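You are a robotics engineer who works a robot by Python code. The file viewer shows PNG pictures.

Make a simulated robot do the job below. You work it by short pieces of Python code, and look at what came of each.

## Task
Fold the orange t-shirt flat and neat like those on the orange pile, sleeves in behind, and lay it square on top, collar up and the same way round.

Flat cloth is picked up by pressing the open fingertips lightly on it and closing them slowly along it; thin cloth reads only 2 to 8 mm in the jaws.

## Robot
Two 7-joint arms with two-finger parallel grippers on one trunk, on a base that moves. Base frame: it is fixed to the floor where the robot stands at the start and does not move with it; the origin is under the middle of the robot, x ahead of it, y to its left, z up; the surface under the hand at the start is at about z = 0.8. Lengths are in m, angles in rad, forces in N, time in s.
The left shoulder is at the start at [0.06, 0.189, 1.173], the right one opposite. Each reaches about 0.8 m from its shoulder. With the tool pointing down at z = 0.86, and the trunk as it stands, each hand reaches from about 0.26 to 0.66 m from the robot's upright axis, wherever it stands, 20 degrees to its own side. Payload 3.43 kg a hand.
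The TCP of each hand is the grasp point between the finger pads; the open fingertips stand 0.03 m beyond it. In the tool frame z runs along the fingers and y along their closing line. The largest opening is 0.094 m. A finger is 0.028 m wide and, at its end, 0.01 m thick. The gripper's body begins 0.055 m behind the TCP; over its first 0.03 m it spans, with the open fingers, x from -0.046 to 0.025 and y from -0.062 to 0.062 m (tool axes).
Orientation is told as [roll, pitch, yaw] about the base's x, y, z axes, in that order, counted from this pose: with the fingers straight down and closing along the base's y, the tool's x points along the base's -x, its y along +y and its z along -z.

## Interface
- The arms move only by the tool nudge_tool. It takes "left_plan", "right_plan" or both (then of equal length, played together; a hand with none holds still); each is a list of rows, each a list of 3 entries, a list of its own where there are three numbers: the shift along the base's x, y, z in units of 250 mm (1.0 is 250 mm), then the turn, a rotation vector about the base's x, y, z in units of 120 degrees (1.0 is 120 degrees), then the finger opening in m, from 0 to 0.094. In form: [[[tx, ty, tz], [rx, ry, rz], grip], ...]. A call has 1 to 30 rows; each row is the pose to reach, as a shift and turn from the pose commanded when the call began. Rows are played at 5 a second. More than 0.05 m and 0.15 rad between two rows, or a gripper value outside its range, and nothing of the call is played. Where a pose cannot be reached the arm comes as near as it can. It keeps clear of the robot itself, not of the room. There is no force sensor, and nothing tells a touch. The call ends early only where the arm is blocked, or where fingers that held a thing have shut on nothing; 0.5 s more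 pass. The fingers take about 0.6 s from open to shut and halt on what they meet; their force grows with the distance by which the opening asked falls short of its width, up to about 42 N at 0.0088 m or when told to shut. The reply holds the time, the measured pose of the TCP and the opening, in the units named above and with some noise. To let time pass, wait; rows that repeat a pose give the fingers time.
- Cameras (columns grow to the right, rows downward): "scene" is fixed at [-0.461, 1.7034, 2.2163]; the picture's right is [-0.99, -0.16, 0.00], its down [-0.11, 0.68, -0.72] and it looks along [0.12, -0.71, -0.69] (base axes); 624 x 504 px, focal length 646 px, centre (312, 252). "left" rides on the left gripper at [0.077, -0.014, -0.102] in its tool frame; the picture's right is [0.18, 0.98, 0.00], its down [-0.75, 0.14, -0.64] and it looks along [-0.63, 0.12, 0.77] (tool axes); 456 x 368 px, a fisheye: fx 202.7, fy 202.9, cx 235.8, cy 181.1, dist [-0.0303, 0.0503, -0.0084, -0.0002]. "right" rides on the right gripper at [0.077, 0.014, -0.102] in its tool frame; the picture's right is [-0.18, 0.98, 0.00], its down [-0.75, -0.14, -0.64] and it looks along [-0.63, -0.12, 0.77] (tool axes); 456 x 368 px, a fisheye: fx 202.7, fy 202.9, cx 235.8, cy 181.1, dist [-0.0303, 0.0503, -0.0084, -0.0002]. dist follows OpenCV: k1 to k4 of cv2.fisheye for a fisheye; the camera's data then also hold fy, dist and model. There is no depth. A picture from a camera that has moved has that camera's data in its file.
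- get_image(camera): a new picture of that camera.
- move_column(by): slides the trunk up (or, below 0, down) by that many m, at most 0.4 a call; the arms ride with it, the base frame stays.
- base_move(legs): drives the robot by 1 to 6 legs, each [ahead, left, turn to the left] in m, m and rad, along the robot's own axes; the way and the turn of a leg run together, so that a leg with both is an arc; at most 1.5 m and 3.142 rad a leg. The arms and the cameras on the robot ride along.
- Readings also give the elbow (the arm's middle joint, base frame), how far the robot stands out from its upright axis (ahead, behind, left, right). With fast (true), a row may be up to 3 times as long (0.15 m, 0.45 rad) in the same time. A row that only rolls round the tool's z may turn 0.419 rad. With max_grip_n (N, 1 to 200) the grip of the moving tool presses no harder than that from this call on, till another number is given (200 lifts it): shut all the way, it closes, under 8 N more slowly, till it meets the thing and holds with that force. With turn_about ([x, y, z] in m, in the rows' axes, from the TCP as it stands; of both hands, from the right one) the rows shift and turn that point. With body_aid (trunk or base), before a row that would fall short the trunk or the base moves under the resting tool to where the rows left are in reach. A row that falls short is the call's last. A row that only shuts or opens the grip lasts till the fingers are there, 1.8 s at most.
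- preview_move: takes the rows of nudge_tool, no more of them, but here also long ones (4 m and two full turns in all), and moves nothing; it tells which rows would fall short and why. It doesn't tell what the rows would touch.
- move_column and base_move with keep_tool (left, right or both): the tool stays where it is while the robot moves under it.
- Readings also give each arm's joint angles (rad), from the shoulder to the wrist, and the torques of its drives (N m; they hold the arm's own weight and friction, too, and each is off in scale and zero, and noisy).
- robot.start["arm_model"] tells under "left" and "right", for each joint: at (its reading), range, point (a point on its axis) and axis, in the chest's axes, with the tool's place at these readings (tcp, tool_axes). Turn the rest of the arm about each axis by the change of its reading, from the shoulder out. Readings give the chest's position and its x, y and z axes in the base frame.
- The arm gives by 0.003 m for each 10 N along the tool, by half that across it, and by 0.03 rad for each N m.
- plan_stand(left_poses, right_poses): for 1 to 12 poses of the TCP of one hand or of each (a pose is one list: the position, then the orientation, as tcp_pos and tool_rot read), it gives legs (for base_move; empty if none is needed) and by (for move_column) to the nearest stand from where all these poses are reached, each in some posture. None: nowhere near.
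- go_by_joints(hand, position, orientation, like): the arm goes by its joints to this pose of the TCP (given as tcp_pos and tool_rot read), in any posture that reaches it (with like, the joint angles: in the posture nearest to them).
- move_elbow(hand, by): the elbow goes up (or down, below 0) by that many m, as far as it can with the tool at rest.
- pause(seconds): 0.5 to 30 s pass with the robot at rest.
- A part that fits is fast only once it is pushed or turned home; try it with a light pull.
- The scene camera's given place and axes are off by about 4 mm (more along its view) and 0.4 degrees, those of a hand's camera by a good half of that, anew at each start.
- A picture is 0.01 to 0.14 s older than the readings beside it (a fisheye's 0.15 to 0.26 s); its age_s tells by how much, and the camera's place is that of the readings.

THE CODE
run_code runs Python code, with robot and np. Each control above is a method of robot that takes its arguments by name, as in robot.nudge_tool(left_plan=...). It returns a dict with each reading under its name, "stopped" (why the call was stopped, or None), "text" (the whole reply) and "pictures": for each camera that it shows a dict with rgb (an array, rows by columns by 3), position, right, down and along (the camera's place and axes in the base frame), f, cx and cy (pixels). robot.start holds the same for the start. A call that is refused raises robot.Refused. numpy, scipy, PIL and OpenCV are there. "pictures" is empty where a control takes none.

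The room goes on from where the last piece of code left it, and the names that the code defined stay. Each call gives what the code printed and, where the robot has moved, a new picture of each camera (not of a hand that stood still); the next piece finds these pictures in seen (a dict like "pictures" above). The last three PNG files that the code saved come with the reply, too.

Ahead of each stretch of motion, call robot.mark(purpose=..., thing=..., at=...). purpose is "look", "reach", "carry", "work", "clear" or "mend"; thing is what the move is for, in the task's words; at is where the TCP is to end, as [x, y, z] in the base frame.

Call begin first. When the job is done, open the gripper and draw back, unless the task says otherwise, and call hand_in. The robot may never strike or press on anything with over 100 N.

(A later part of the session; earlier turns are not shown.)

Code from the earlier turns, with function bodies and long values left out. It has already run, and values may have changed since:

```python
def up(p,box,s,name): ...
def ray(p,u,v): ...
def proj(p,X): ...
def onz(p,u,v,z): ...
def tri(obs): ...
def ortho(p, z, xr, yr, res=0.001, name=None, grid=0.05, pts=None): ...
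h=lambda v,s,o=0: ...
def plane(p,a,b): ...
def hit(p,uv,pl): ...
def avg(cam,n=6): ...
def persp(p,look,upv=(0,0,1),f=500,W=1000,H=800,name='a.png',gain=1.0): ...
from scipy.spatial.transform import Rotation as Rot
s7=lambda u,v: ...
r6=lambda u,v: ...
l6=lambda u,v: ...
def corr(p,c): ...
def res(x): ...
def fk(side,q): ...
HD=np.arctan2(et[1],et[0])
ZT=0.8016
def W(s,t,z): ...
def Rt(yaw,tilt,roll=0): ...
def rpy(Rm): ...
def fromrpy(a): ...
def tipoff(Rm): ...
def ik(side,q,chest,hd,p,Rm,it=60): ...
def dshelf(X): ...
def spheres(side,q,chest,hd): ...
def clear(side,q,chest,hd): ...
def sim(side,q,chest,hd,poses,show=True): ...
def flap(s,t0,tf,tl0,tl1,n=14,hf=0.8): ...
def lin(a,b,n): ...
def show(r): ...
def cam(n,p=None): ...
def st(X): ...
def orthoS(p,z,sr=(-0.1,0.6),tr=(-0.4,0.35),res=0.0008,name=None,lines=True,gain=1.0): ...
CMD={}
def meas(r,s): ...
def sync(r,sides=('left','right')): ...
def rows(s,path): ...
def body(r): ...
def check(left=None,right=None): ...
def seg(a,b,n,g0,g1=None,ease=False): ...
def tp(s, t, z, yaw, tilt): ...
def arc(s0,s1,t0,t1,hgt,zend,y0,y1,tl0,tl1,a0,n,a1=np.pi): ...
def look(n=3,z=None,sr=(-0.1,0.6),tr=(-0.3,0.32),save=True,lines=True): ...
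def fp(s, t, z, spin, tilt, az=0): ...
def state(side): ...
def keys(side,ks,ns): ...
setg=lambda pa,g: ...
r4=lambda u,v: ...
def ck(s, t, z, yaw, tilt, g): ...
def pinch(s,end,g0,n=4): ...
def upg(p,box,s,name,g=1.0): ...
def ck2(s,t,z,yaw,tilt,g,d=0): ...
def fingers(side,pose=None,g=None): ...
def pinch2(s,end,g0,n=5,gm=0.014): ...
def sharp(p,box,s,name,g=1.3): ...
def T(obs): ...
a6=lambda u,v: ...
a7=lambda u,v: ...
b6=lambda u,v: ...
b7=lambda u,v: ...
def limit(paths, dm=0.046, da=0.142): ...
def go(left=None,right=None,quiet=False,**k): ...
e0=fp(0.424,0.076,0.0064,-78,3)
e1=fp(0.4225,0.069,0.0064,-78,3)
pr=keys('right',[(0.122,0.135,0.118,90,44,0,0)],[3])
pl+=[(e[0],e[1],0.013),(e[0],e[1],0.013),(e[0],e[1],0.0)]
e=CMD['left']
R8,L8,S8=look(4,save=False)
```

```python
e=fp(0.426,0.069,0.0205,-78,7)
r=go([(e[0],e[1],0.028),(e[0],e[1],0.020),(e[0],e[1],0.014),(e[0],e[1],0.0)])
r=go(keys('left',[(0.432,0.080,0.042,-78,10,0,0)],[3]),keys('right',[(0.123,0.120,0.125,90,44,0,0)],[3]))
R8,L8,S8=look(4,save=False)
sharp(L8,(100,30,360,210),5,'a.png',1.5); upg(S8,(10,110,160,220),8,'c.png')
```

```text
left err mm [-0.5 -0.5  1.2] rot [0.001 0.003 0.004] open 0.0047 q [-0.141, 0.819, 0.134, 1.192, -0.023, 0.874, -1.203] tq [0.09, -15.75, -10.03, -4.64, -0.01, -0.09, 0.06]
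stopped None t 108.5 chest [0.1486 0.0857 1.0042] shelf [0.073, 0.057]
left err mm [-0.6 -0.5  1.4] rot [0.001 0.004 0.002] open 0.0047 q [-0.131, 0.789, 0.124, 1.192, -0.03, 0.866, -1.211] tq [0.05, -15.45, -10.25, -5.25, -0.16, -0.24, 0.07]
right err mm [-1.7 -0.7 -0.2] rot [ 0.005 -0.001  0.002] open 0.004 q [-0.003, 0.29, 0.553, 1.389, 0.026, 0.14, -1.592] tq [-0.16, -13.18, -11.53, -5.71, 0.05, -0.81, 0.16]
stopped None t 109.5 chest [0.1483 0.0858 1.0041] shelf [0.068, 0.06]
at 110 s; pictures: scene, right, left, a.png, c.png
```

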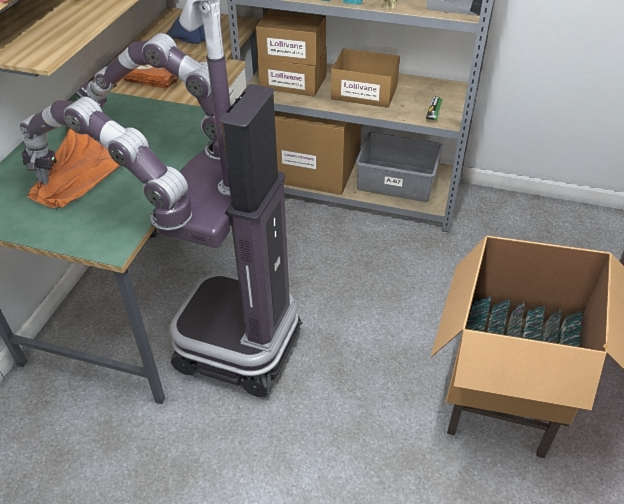

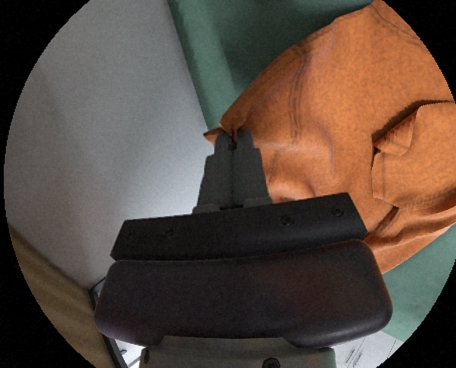

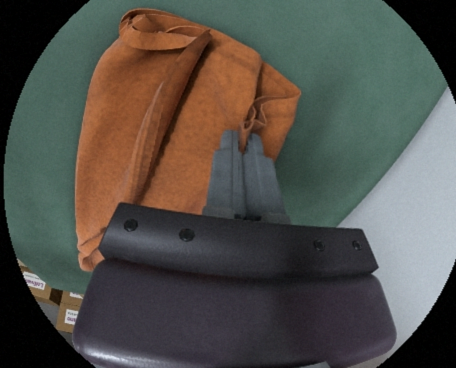

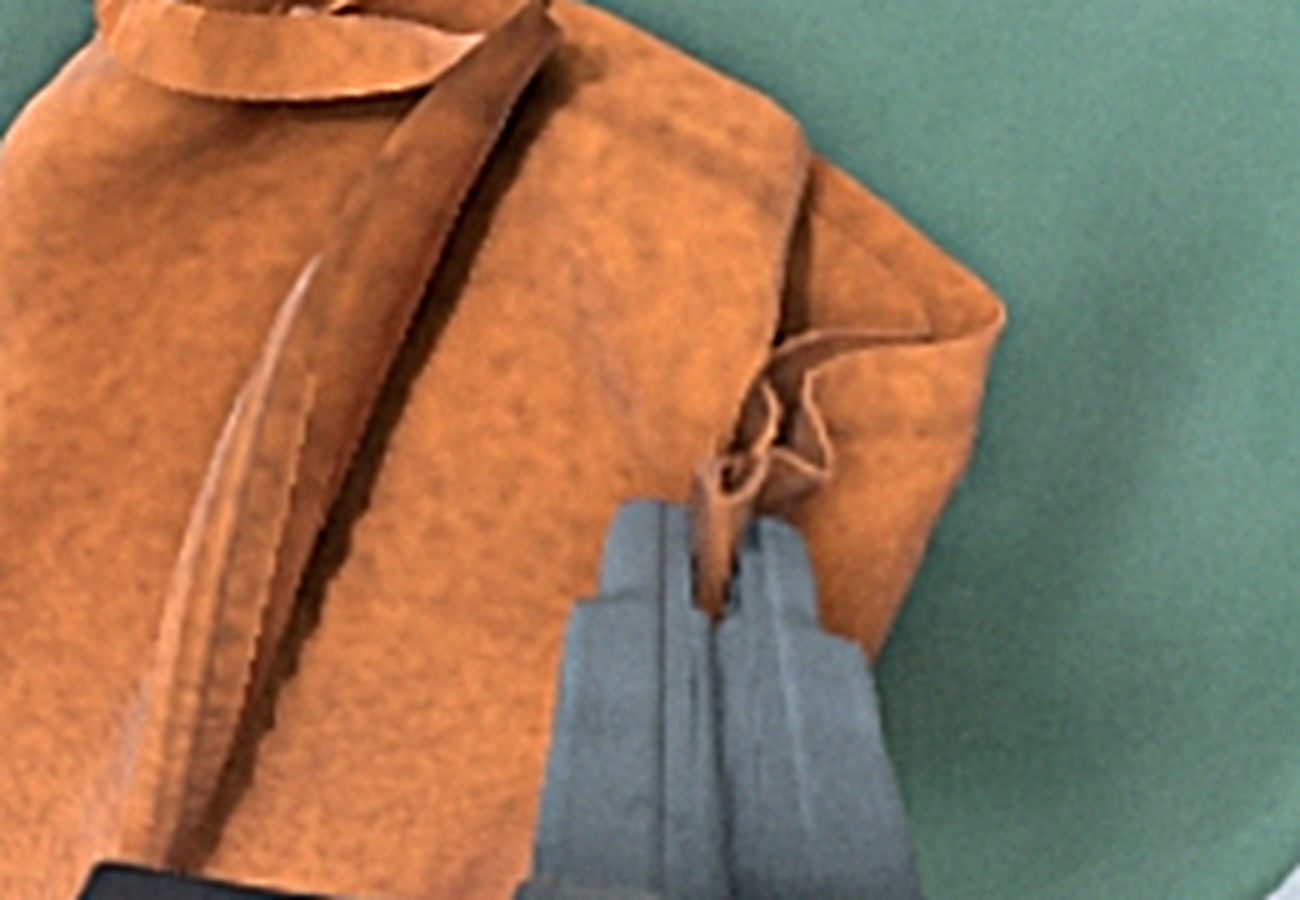

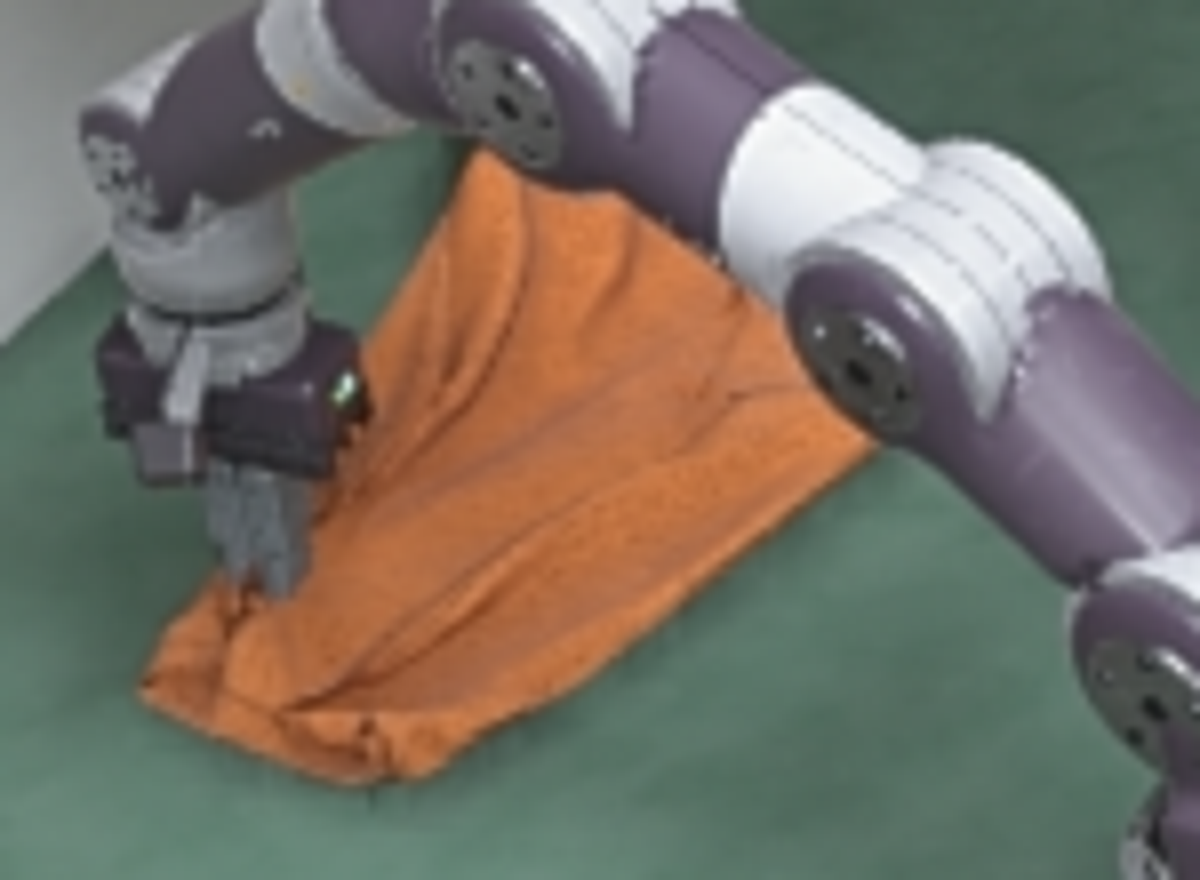

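```python
orthoS(S8,ZT+0.006,(-0.05,0.6),(-0.2,0.3),0.0007,name='c.png'); orthoS(R8,ZT+0.002,(-0.05,0.4),(-0.2,0.25),0.0006,name='a.png',gain=1.2); upg(R8,(180,0,456,300),3,'b.png',1.2)
```

```text
at 110 s; pictures: c.png, a.png, b.png
```

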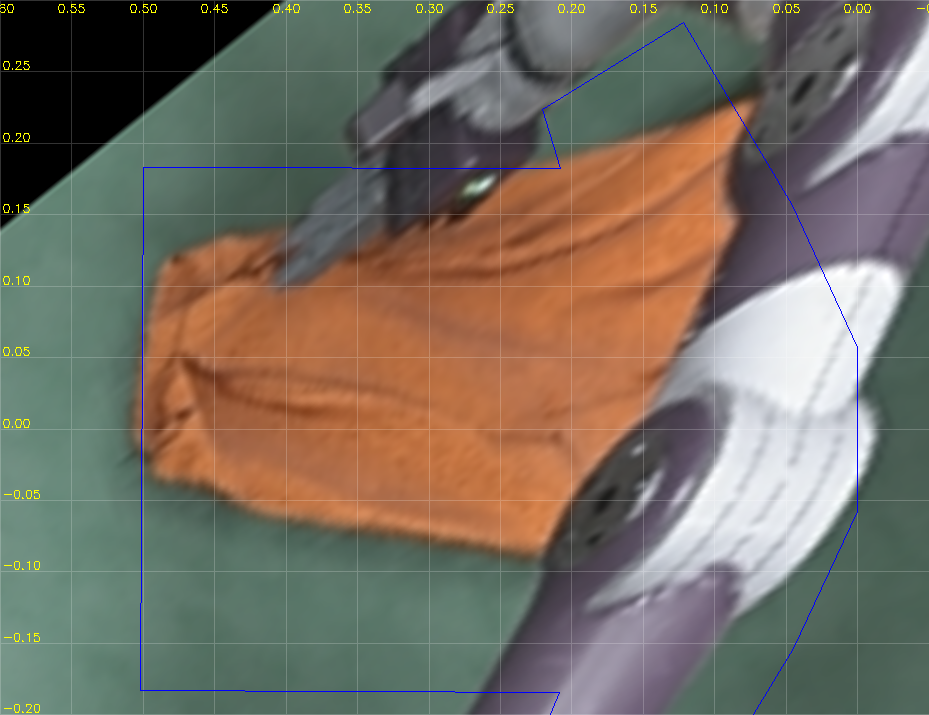

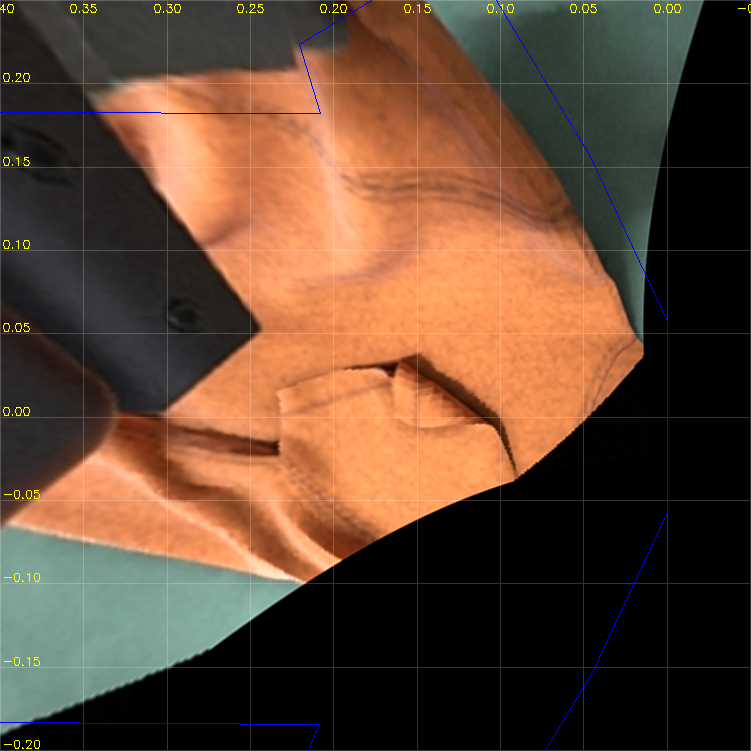

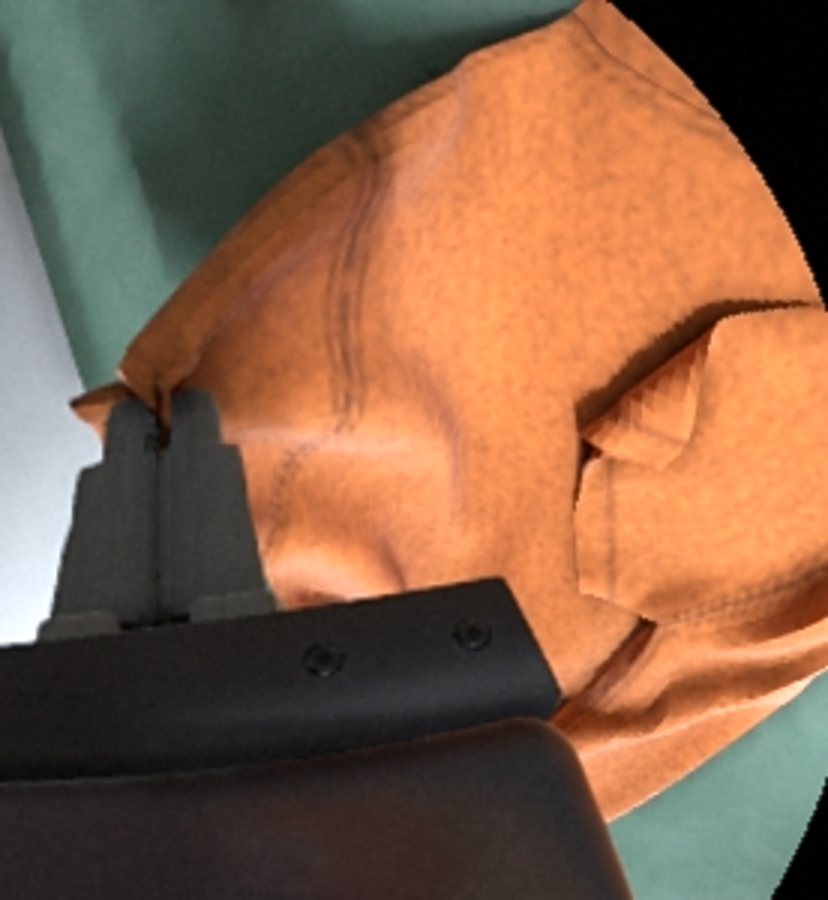

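```python
pl=keys('left',[(0.436,0.078,0.032,-78,8,0,0),(0.438,0.076,0.020,-78,7,0,0)],[5,7])
pr=keys('right',[(0.127,0.080,0.128,90,40,0,0),(0.132,0.022,0.080,92,28,0,0),(0.135,-0.028,0.032,95,16,0,0)],[3,4,5])
robot.mark(purpose='work',thing='orange t-shirt, fold the far side in',at=pr[-1][0].round(3).tolist())
r=go(pl,pr)
R8,L8,S8=look(4,save=False)
orthoS(S8,ZT+0.006,(-0.05,0.6),(-0.2,0.3),0.0007,name='c.png'); orthoS(R8,ZT+0.008,(-0.05,0.3),(-0.2,0.15),0.0004,name='a.png',gain=1.3,lines=False); upg(R8,(60,0,350,220),4,'b.png',1.3)
```

```text
left err mm [-0.2 -0.7  1. ] rot [ 0.002 -0.004  0.002] open 0.0047 q [-0.119, 0.84, 0.129, 1.162, -0.024, 0.885, -1.225] tq [0.06, -15.89, -10.24, -4.77, -0.1, -0.09, 0.08]
right err mm [-1.5 -0.6  0.3] rot [ 0.003 -0.     0.   ] open 0.004 q [-0.037, 0.202, 0.606, 1.627, -0.019, 0.428, -1.606] tq [0.0, -11.35, -9.77, -3.96, 0.11, -0.17, 0.04]
stopped None t 112.5 chest [0.1484 0.0857 1.0042] shelf [0.079, 0.103]
at 116 s; pictures: scene, right, left, c.png, a.png, b.png
```

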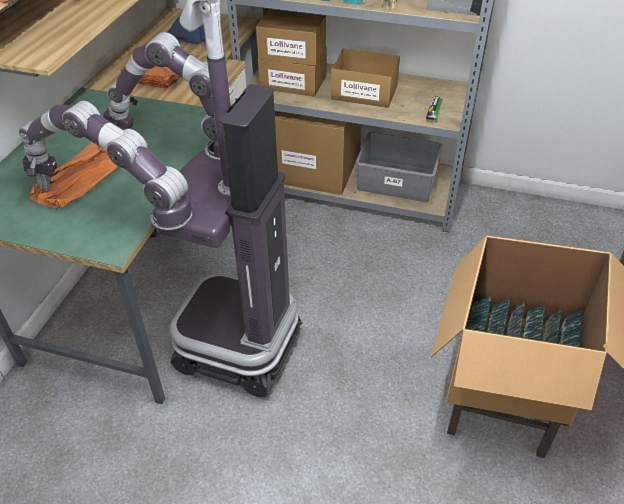

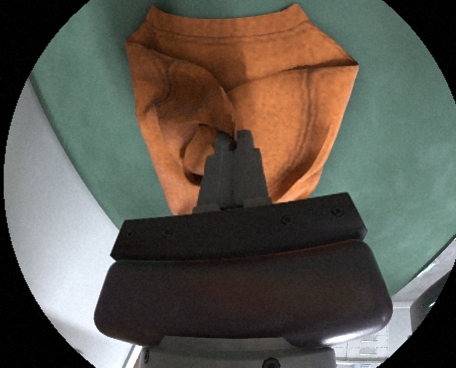

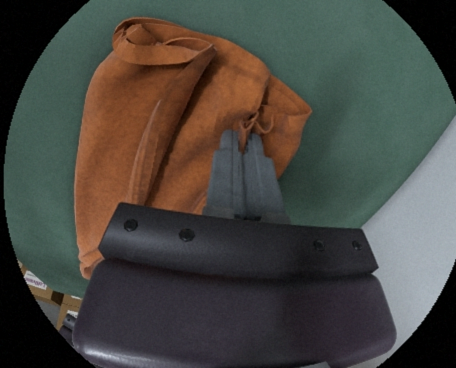

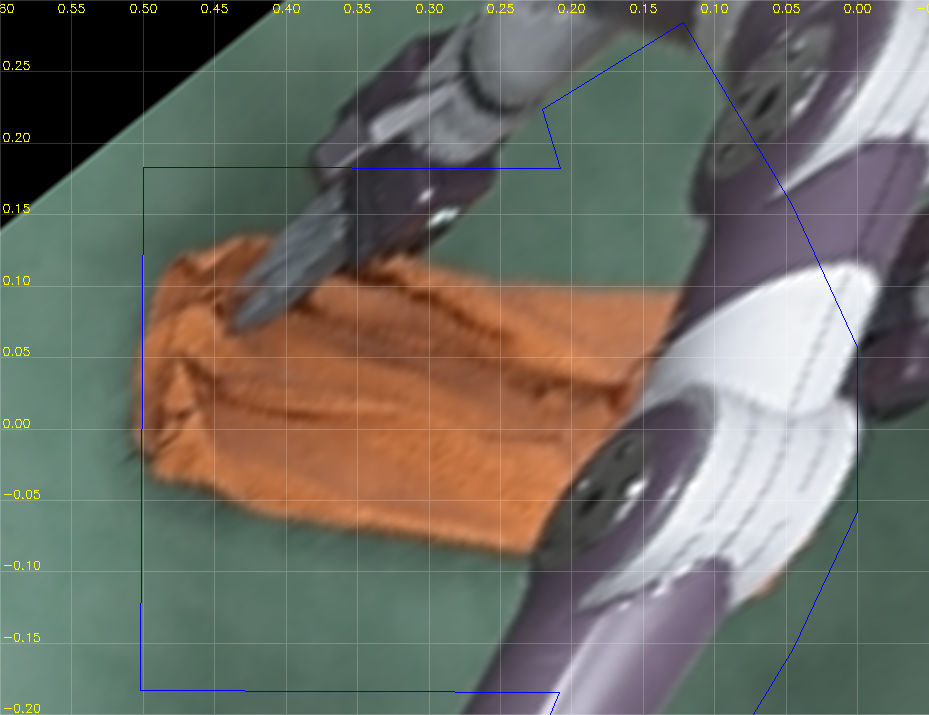

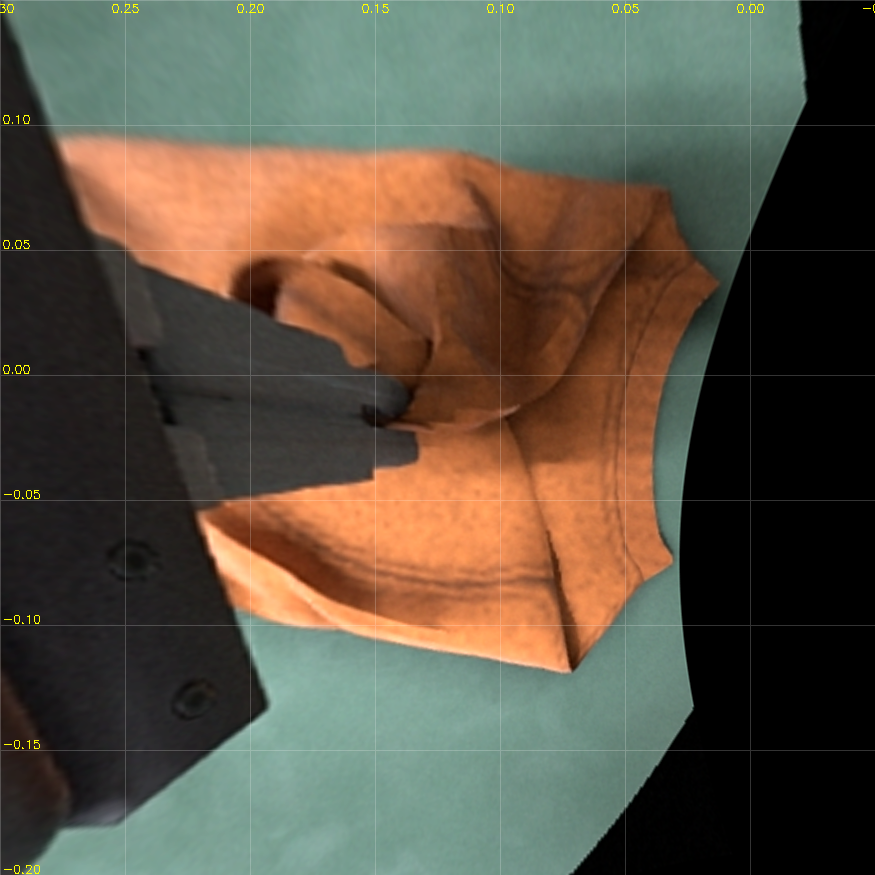

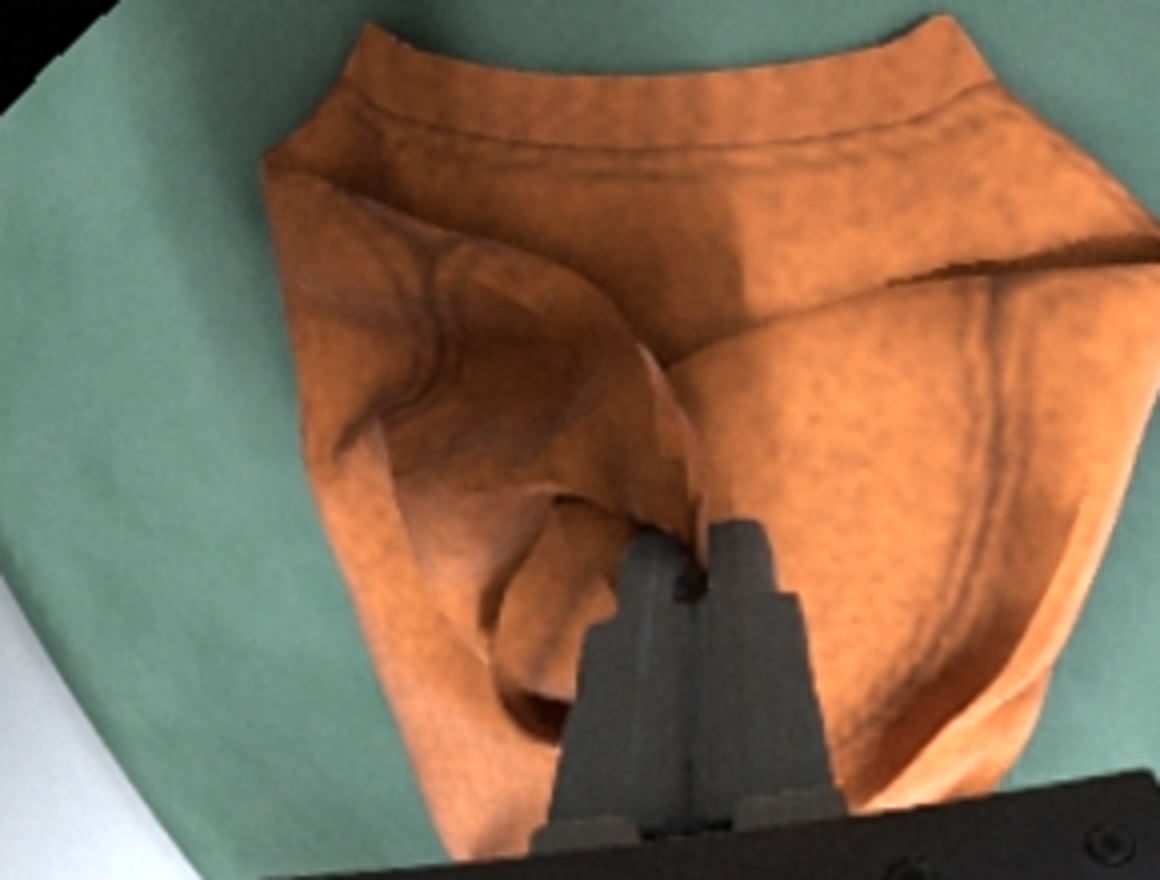

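```python
r=go(None,keys('right',[(0.138,-0.056,0.016,98,8,0,0)],[4]))
R8,L8,S8=look(4,save=False)
orthoS(S8,ZT+0.006,(-0.05,0.6),(-0.2,0.3),0.0007,name='c.png'); orthoS(R8,ZT+0.008,(-0.05,0.3),(-0.2,0.15),0.0004,name='a.png',gain=1.3,lines=False); upg(R8,(60,0,350,220),4,'b.png',1.3)
```

```text
right err mm [-1.4 -0.5  0.1] rot [0.007 0.002 0.002] open 0.004 q [-0.042, 0.243, 0.593, 1.62, 0.002, 0.546, -1.672] tq [-0.56, -11.0, -9.67, -3.92, -0.07, 0.14, 0.06]
stopped None t 117.2 chest [0.1484 0.0857 1.0042] shelf [0.079, 0.104]
at 121 s; pictures: scene, right, c.png, a.png, b.png
```

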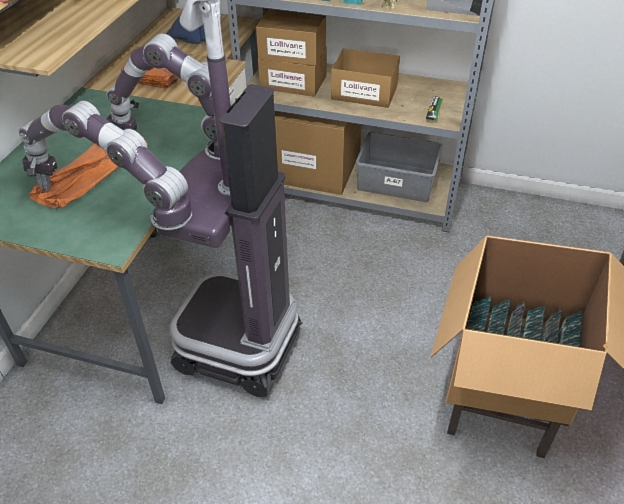

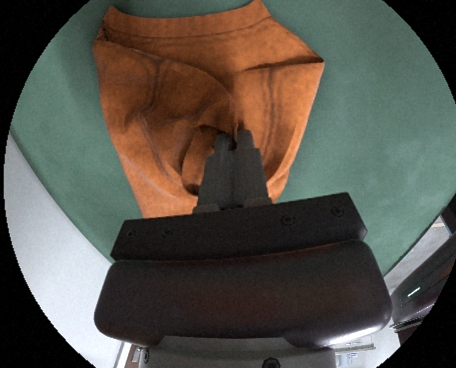

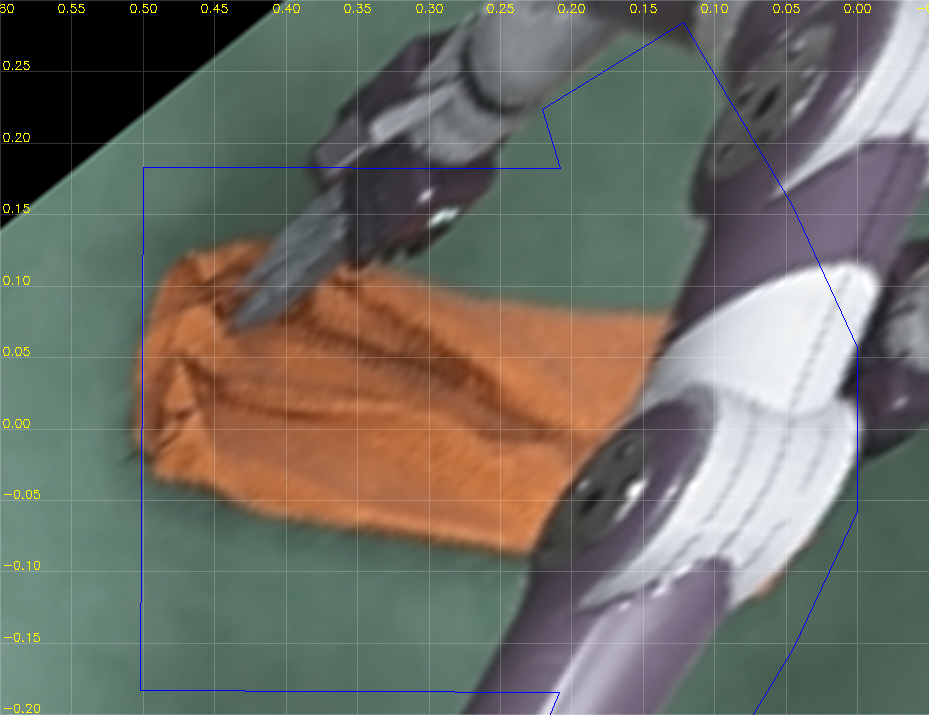

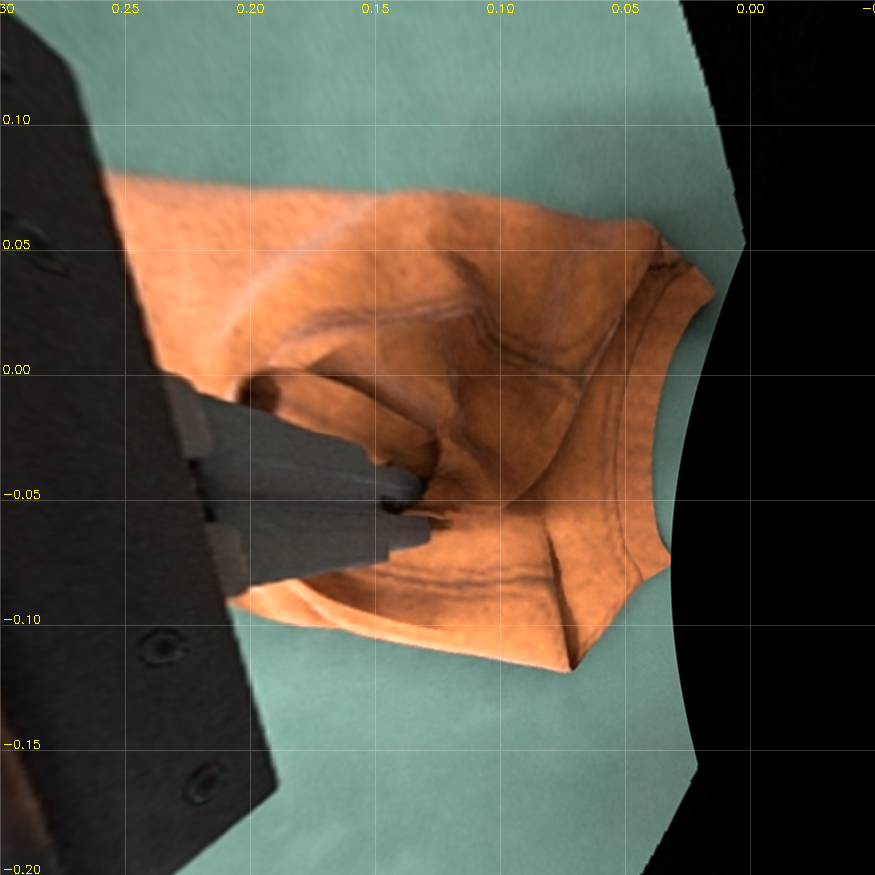

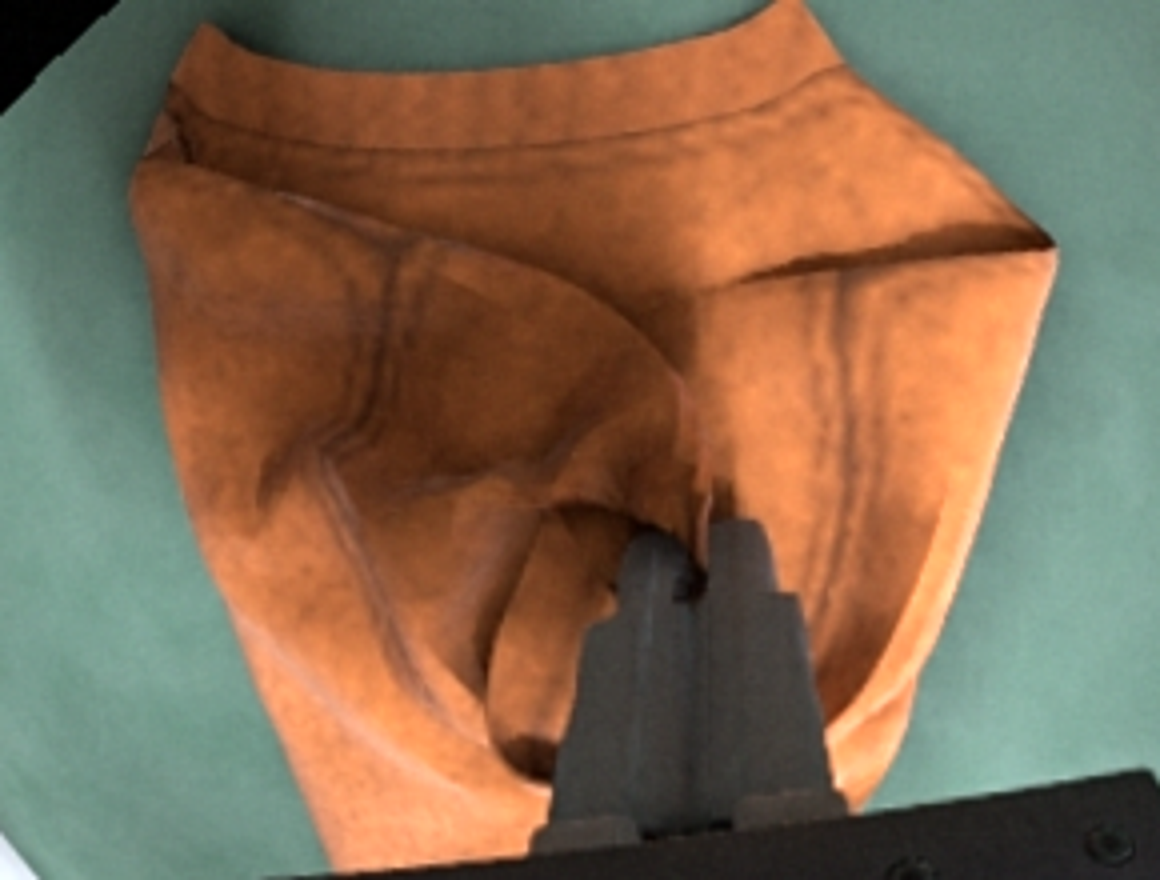

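```python
r=go(keys('left',[(0.440,0.078,0.016,-78,6,0,0)],[3]),keys('right',[(0.134,-0.034,0.013,98,6,0,0)],[3]),quiet=True)
robot.mark(purpose='clear',thing='orange t-shirt, far side',at=W(0.13,-0.04,0.92).round(3).tolist())
pl=[(*CMD['left'],0.04)]+setg(keys('left',[(0.441,0.076,0.045,-78,9,0,0.04),(0.43,0.06,0.085,-78,14,0,0.04)],[3,3]),0.04)
pr=[(*CMD['right'],0.04)]+setg(keys('right',[(0.134,-0.035,0.045,98,8,0,0.04),(0.15,-0.035,0.09,98,16,0,0.04)],[3,3]),0.04)
r=go(pl,pr)
R8,L8,S8=look(6,save=False)
orthoS(R8,ZT+0.012,(-0.03,0.33),(-0.15,0.15),0.00035,name='a.png',gain=1.3,lines=False); orthoS(L8,ZT+0.012,(0.22,0.55),(-0.12,0.18),0.00035,name='b.png',gain=1.4,lines=False); upg(S8,(20,120,150,220),9,'c.png')
```

```text
left err mm [-0.3 -0.3  1.3] rot [ 0.003 -0.002  0.001] open 0.0398 q [-0.145, 0.6, 0.162, 1.347, -0.056, 0.789, -1.18] tq [0.47, -13.91, -9.51, -4.61, 0.03, -0.23, 0.0]
right err mm [-1.1  0.3  0.5] rot [ 0.002  0.001 -0.001] open 0.04 q [-0.082, 0.108, 0.529, 1.642, -0.038, 0.581, -1.6] tq [0.13, -10.36, -9.55, -4.36, 0.11, -0.27, 0.07]
stopped None t 124.7 chest [0.148 0.086 1.004] shelf [0.052, 0.074]
at 125 s; pictures: scene, right, left, a.png, b.png, c.png
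```

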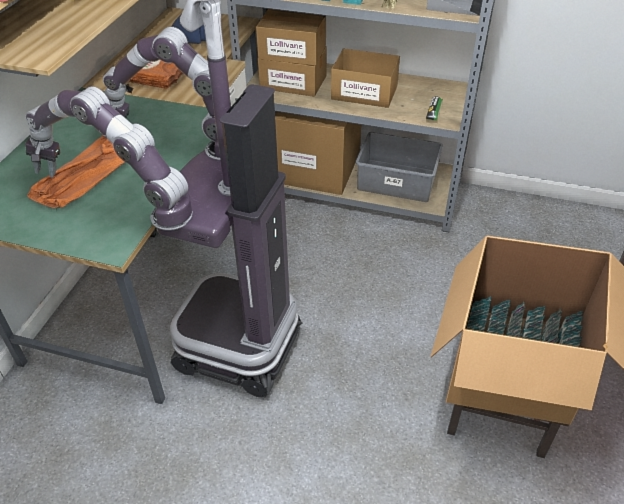

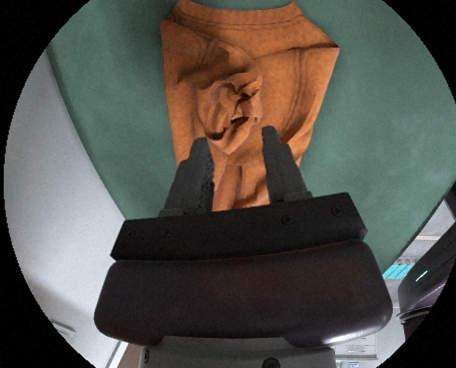

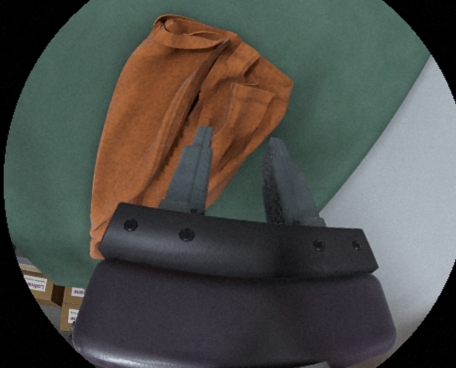

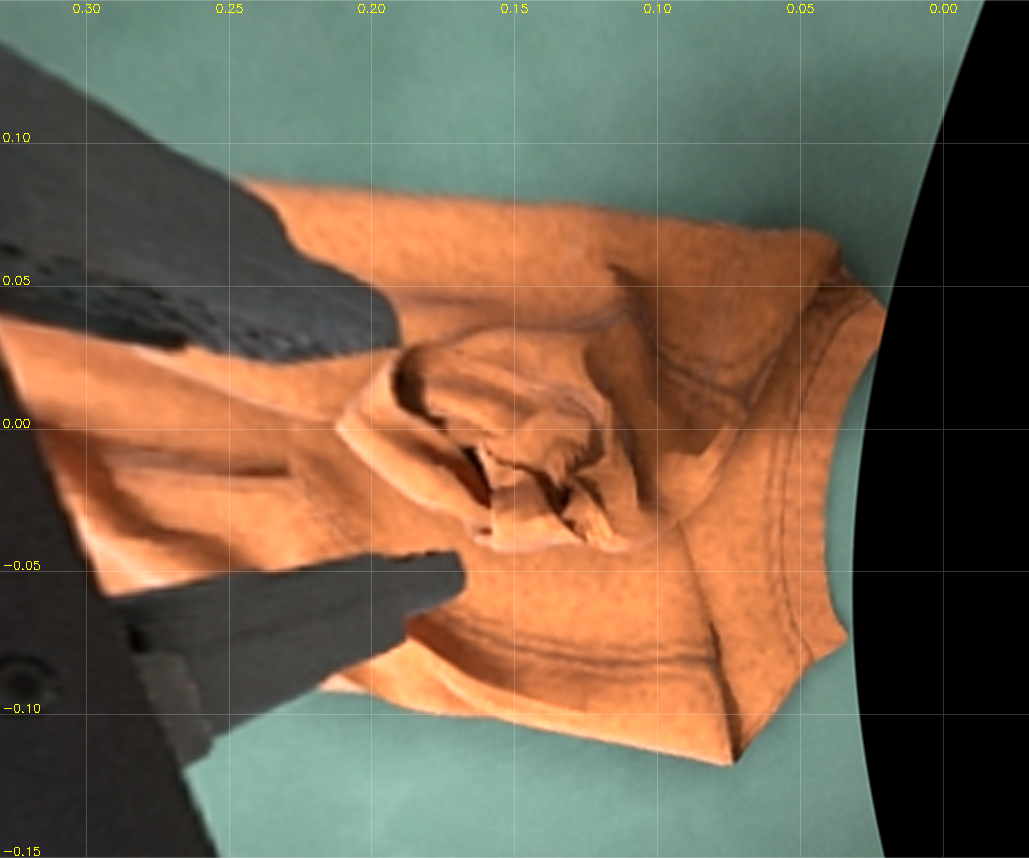

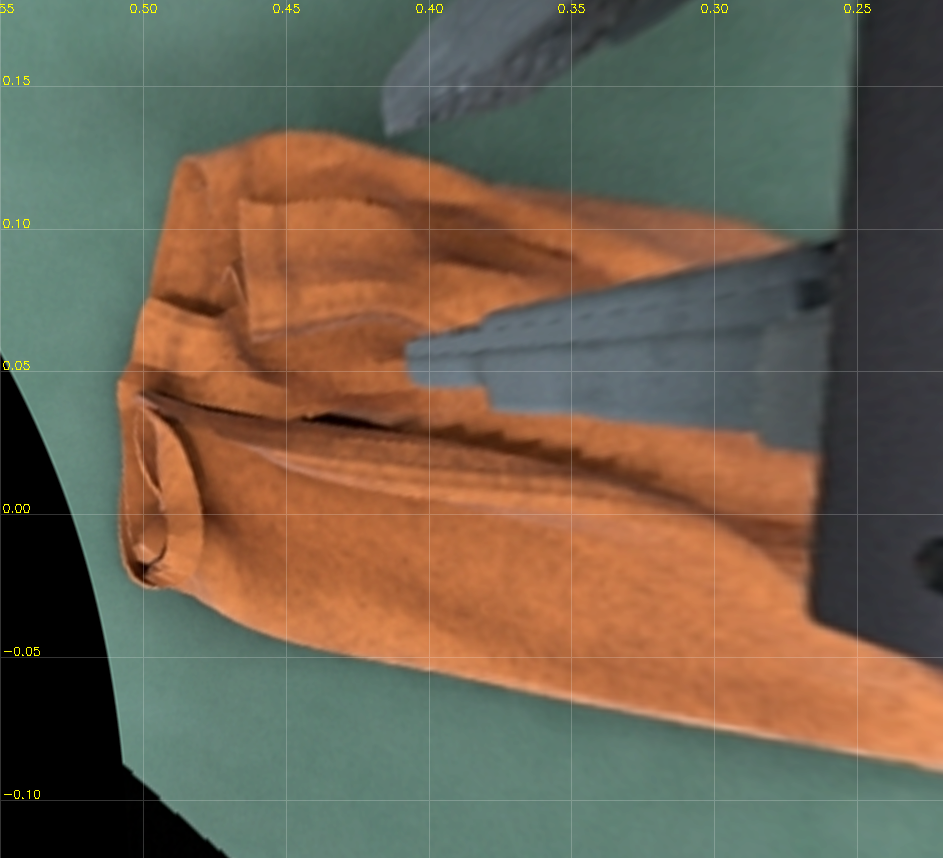

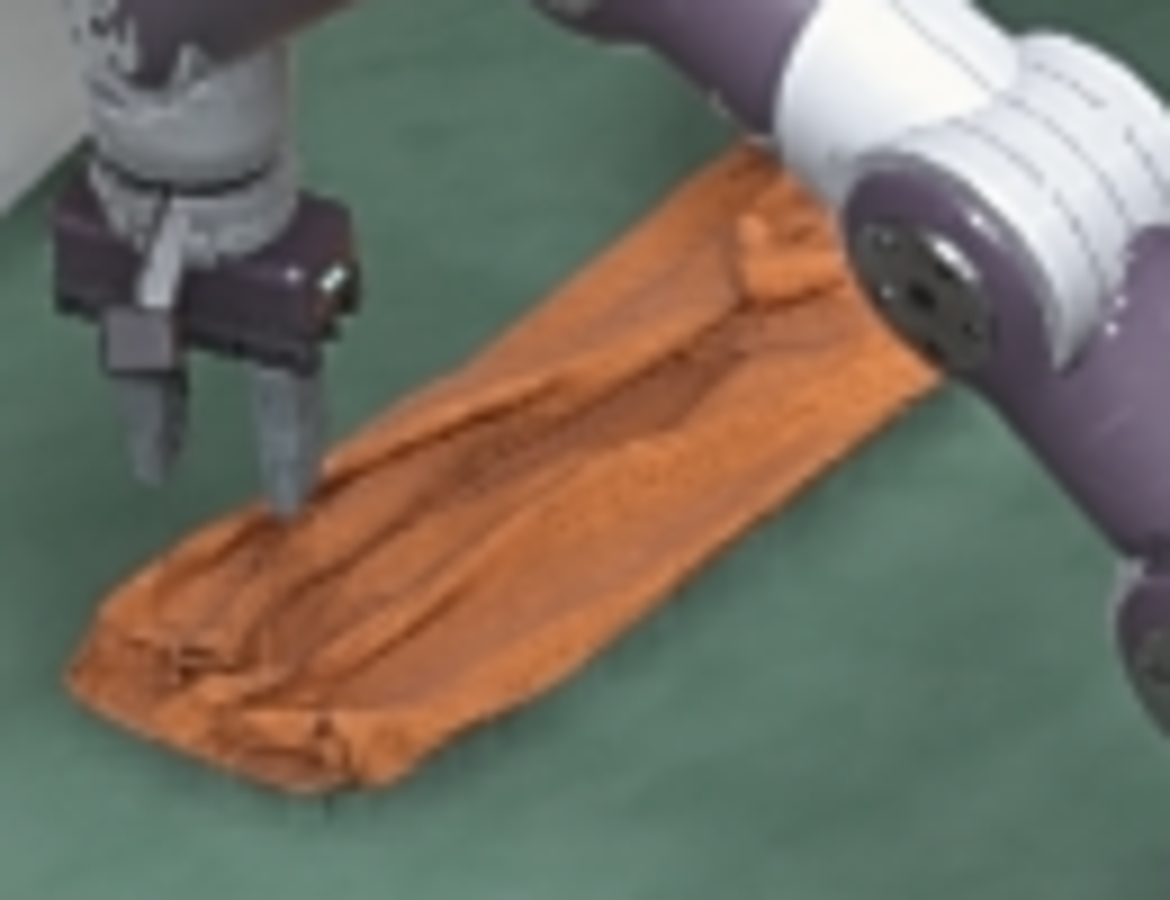

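```python
R9=cam('right',avg('right',16)); sharp(R9,(180,45,290,165),10,'a.png',1.35); S9=cam('scene',avg('scene',16)); sharp(S9,(85,125,135,170),20,'b.png',1.1)
```

```text
at 125 s; pictures: a.png, b.png
```

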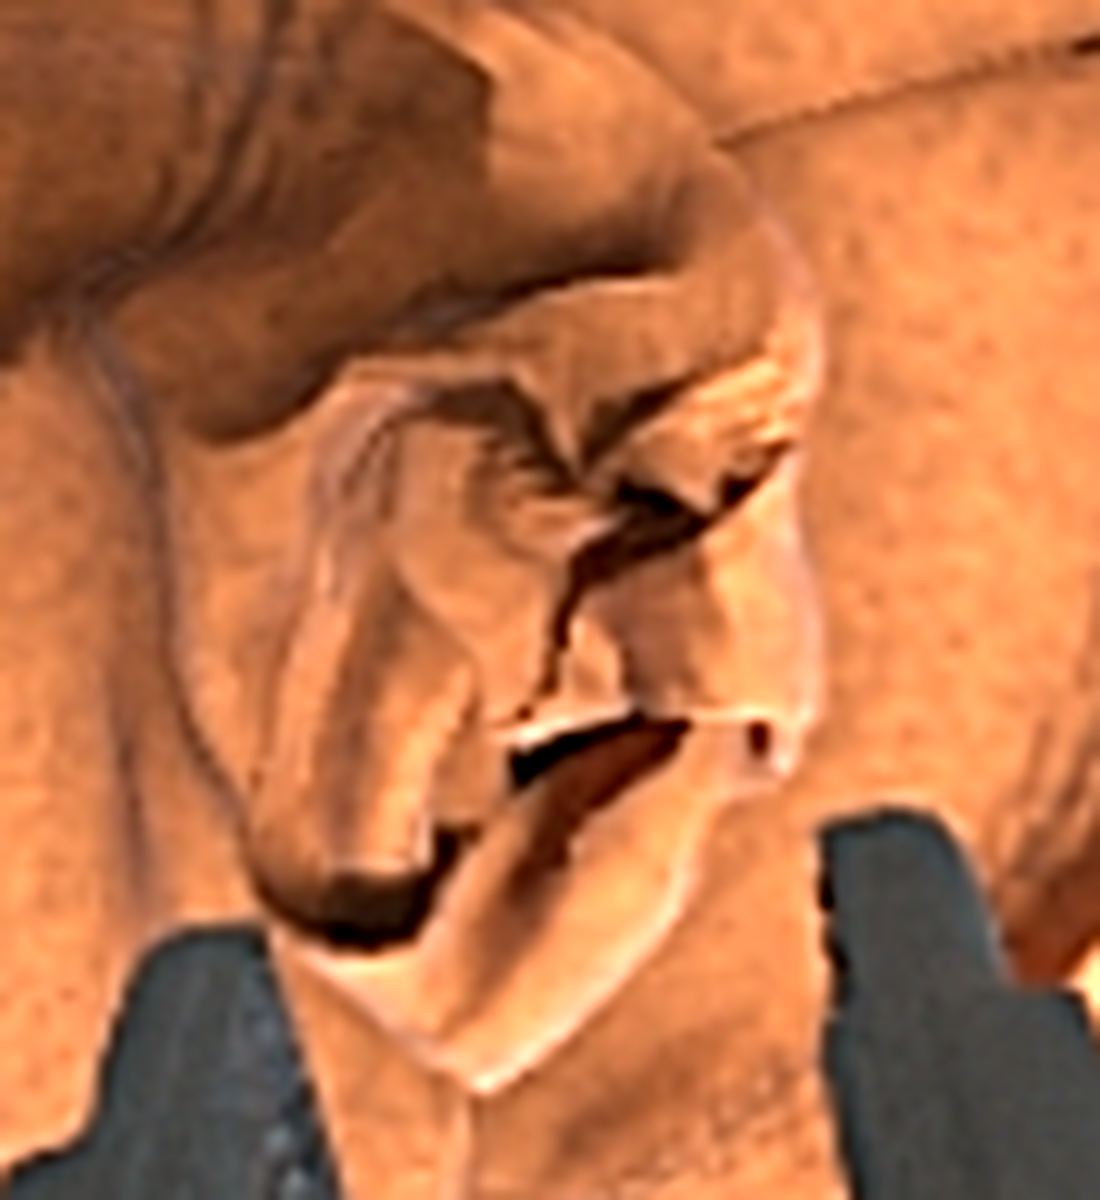

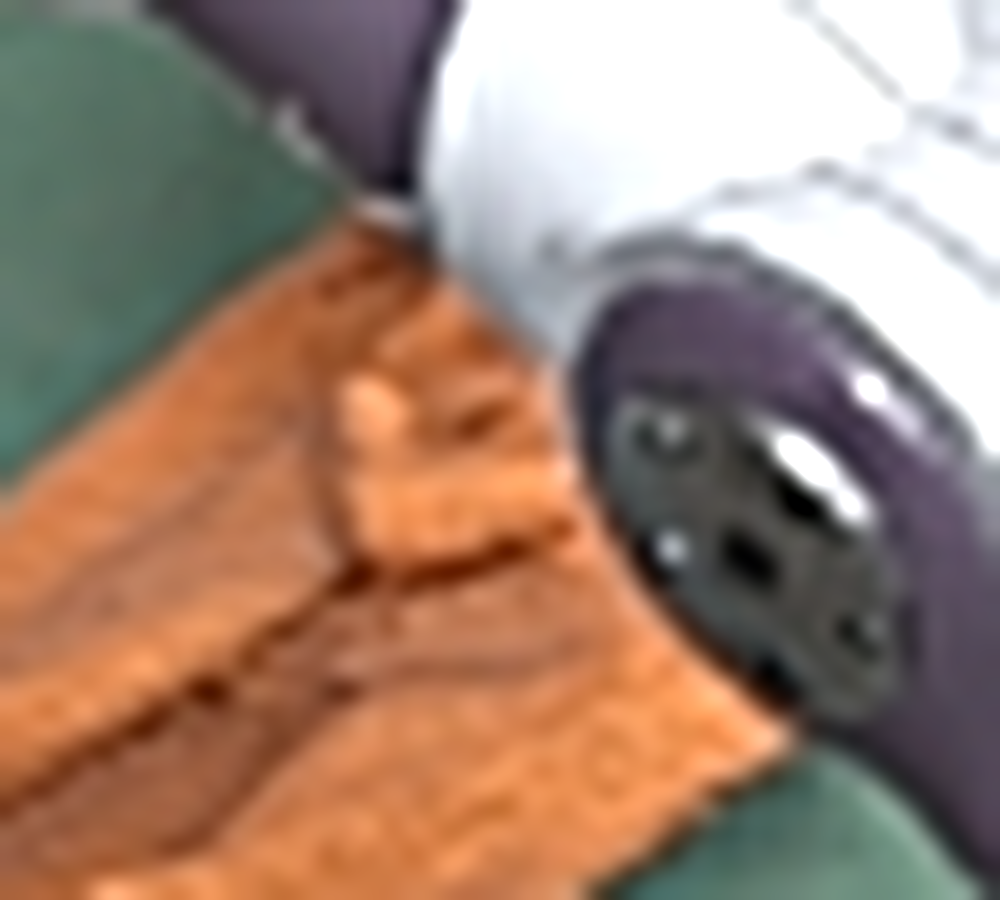

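```python
def spread(s,t,z,spin,g0,g1,rise,n,sign=1):
    # the finger on the -y*sign side stays at (s,t,z); the other slides away and ends `rise` higher
    out=[]
    for g in np.linspace(g0,g1,n+1):
        k=(g-g0)/(g1-g0); ang=np.degrees(rise/(g1+0.01))*min(1,0.3+k)
        Q=Rt(HD+np.radians(spin),0); d=Q[:,1]*sign; ax=np.cross(d,[0,0,1.]); Q=Rot.from_rotvec(ax*np.radians(ang)).as_matrix()@Q
        out.append((W(s,t,ZT+z)+Q[:,1]*sign*(g/2+0.005)-0.03*Q[:,2],Q,float(g)))
    return out
sp=spread(0.133,0.052,0.0005,63,0.0,0.094,0.007,9)
print([fingers('right',p,p[2]+0.01) for p in (sp[0],sp[4],sp[-1])])
hov=(sp[0][0]+[0,0,0.045],sp[0][1])
pr=seg(CMD['right'],hov,5,0.04,0.0,True)+seg(hov,sp[0][:2],3,0.0,ease=True)+sp[1:]
check(None,pr)
```

```text
[[[0.1375, 0.0431, 0.0007], [0.133, 0.052, 0.0005]], [[0.1565, 0.0059, 0.0031], [0.133, 0.052, 0.0005]], [[0.1801, -0.0405, 0.0075], [0.133, 0.052, 0.0005]]]
right max err 0.0201 min shelf 0.035 at 3/17 qend [-0.06  0.95 -0.21  1.54  0.04  0.92 -1.07]
   max step 0.026 m 0.173 rad, rows 17
right hand would fall short: row 5, 6, 7, 8 (row 5: joint 6 at its end (1 is at the shoulder); short by 0.017 m and 0.105 rad; another posture of the arm reaches the last pose; with body_aid the robot looks for a place from which the rows are in reach)
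at 125 s; pictures: scene
```

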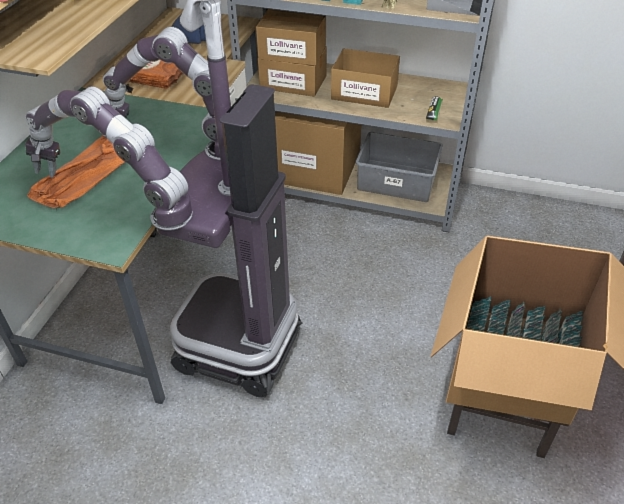

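```python
def spread(s,t,z,spin,gs,tilts):
    out=[]
    for g,tl in zip(gs,tilts):
        Q=Rt(HD+np.radians(spin),0); ax=np.cross(Q[:,1],[0,0,1.]); Q=Rot.from_rotvec(ax*np.radians(tl)).as_matrix()@Q
        out.append((W(s,t,ZT+z)+Q[:,1]*(g/2+0.005)-0.03*Q[:,2],Q,float(g)))
    return out
sp=spread(0.134,0.050,0.001,63,[0,0.014,0.024,0.034,0.044,0.054,0.064,0.074,0.084,0.094],[-4,-2,0,1.5,2.5,3,3.3,3.5,3.5,3.5])
print([fingers('right',p,p[2]+0.01) for p in (sp[0],sp[2],sp[4],sp[-1])])
hov=fp(0.137,0.044,0.048,66,11)
pr=seg(CMD['right'],hov,5,0.04,0.0,True)+seg(hov,sp[0][:2],3,0.0,ease=True)+sp[1:]
check(None,pr)
```

```text
[[[0.1385, 0.0411, 0.0003], [0.134, 0.05, 0.001]], [[0.1494, 0.0197, 0.001], [0.134, 0.05, 0.001]], [[0.1585, 0.0019, 0.0034], [0.134, 0.05, 0.001]], [[0.1811, -0.0425, 0.0073], [0.134, 0.05, 0.001]]]
right max err 0.0002 min shelf 0.051 at 4/17 qend [-0.06  0.91 -0.16  1.54  0.04  0.9  -1.06]
   max step 0.024 m 0.144 rad, rows 17
every row is in reach
at 125 s; pictures: scene
```

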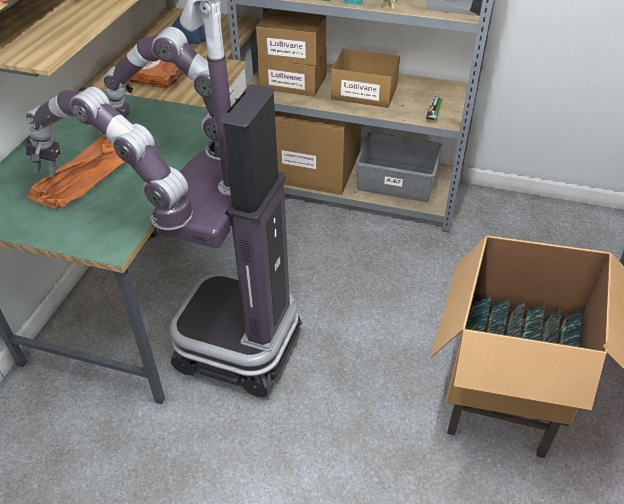

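```python
sp2=spread(0.134,0.050,0.001,63,[0,0.014,0.024,0.034,0.044,0.054,0.064,0.074,0.084,0.094],[-3,-0.5,1.5,2.5,3.2,3.6,3.8,3.8,3.8,3.8])
pr=seg(CMD['right'],hov,5,0.04,0.0,True)+seg(hov,sp2[0][:2],4,0.0,ease=True)+sp2[1:]
print(robot.preview_move(right_plan=rows('right',pr))['text'])
robot.mark(purpose='work',thing='orange t-shirt, smooth the far sleeve',at=pr[-1][0].round(3).tolist())
r=go(None,pr)
R8,L8,S8=look(4,save=False)
upg(R8,(40,0,380,230),4,'a.png',1.3); upg(S8,(20,120,150,220),9,'c.png')
```

```text
every row is in reach
right err mm [-1.8 -0.4  0.4] rot [ 0.003 -0.003 -0.005] open 0.094 q [-0.061, 0.726, 0.216, 1.333, 0.045, 0.918, -1.065] tq [-0.45, -15.32, -10.31, -4.31, 0.15, 0.3, 0.1]
stopped None t 128.7 chest [0.1486 0.086  1.0074] shelf [0.052, 0.058]
at 130 s; pictures: scene, right, a.png, c.png
```

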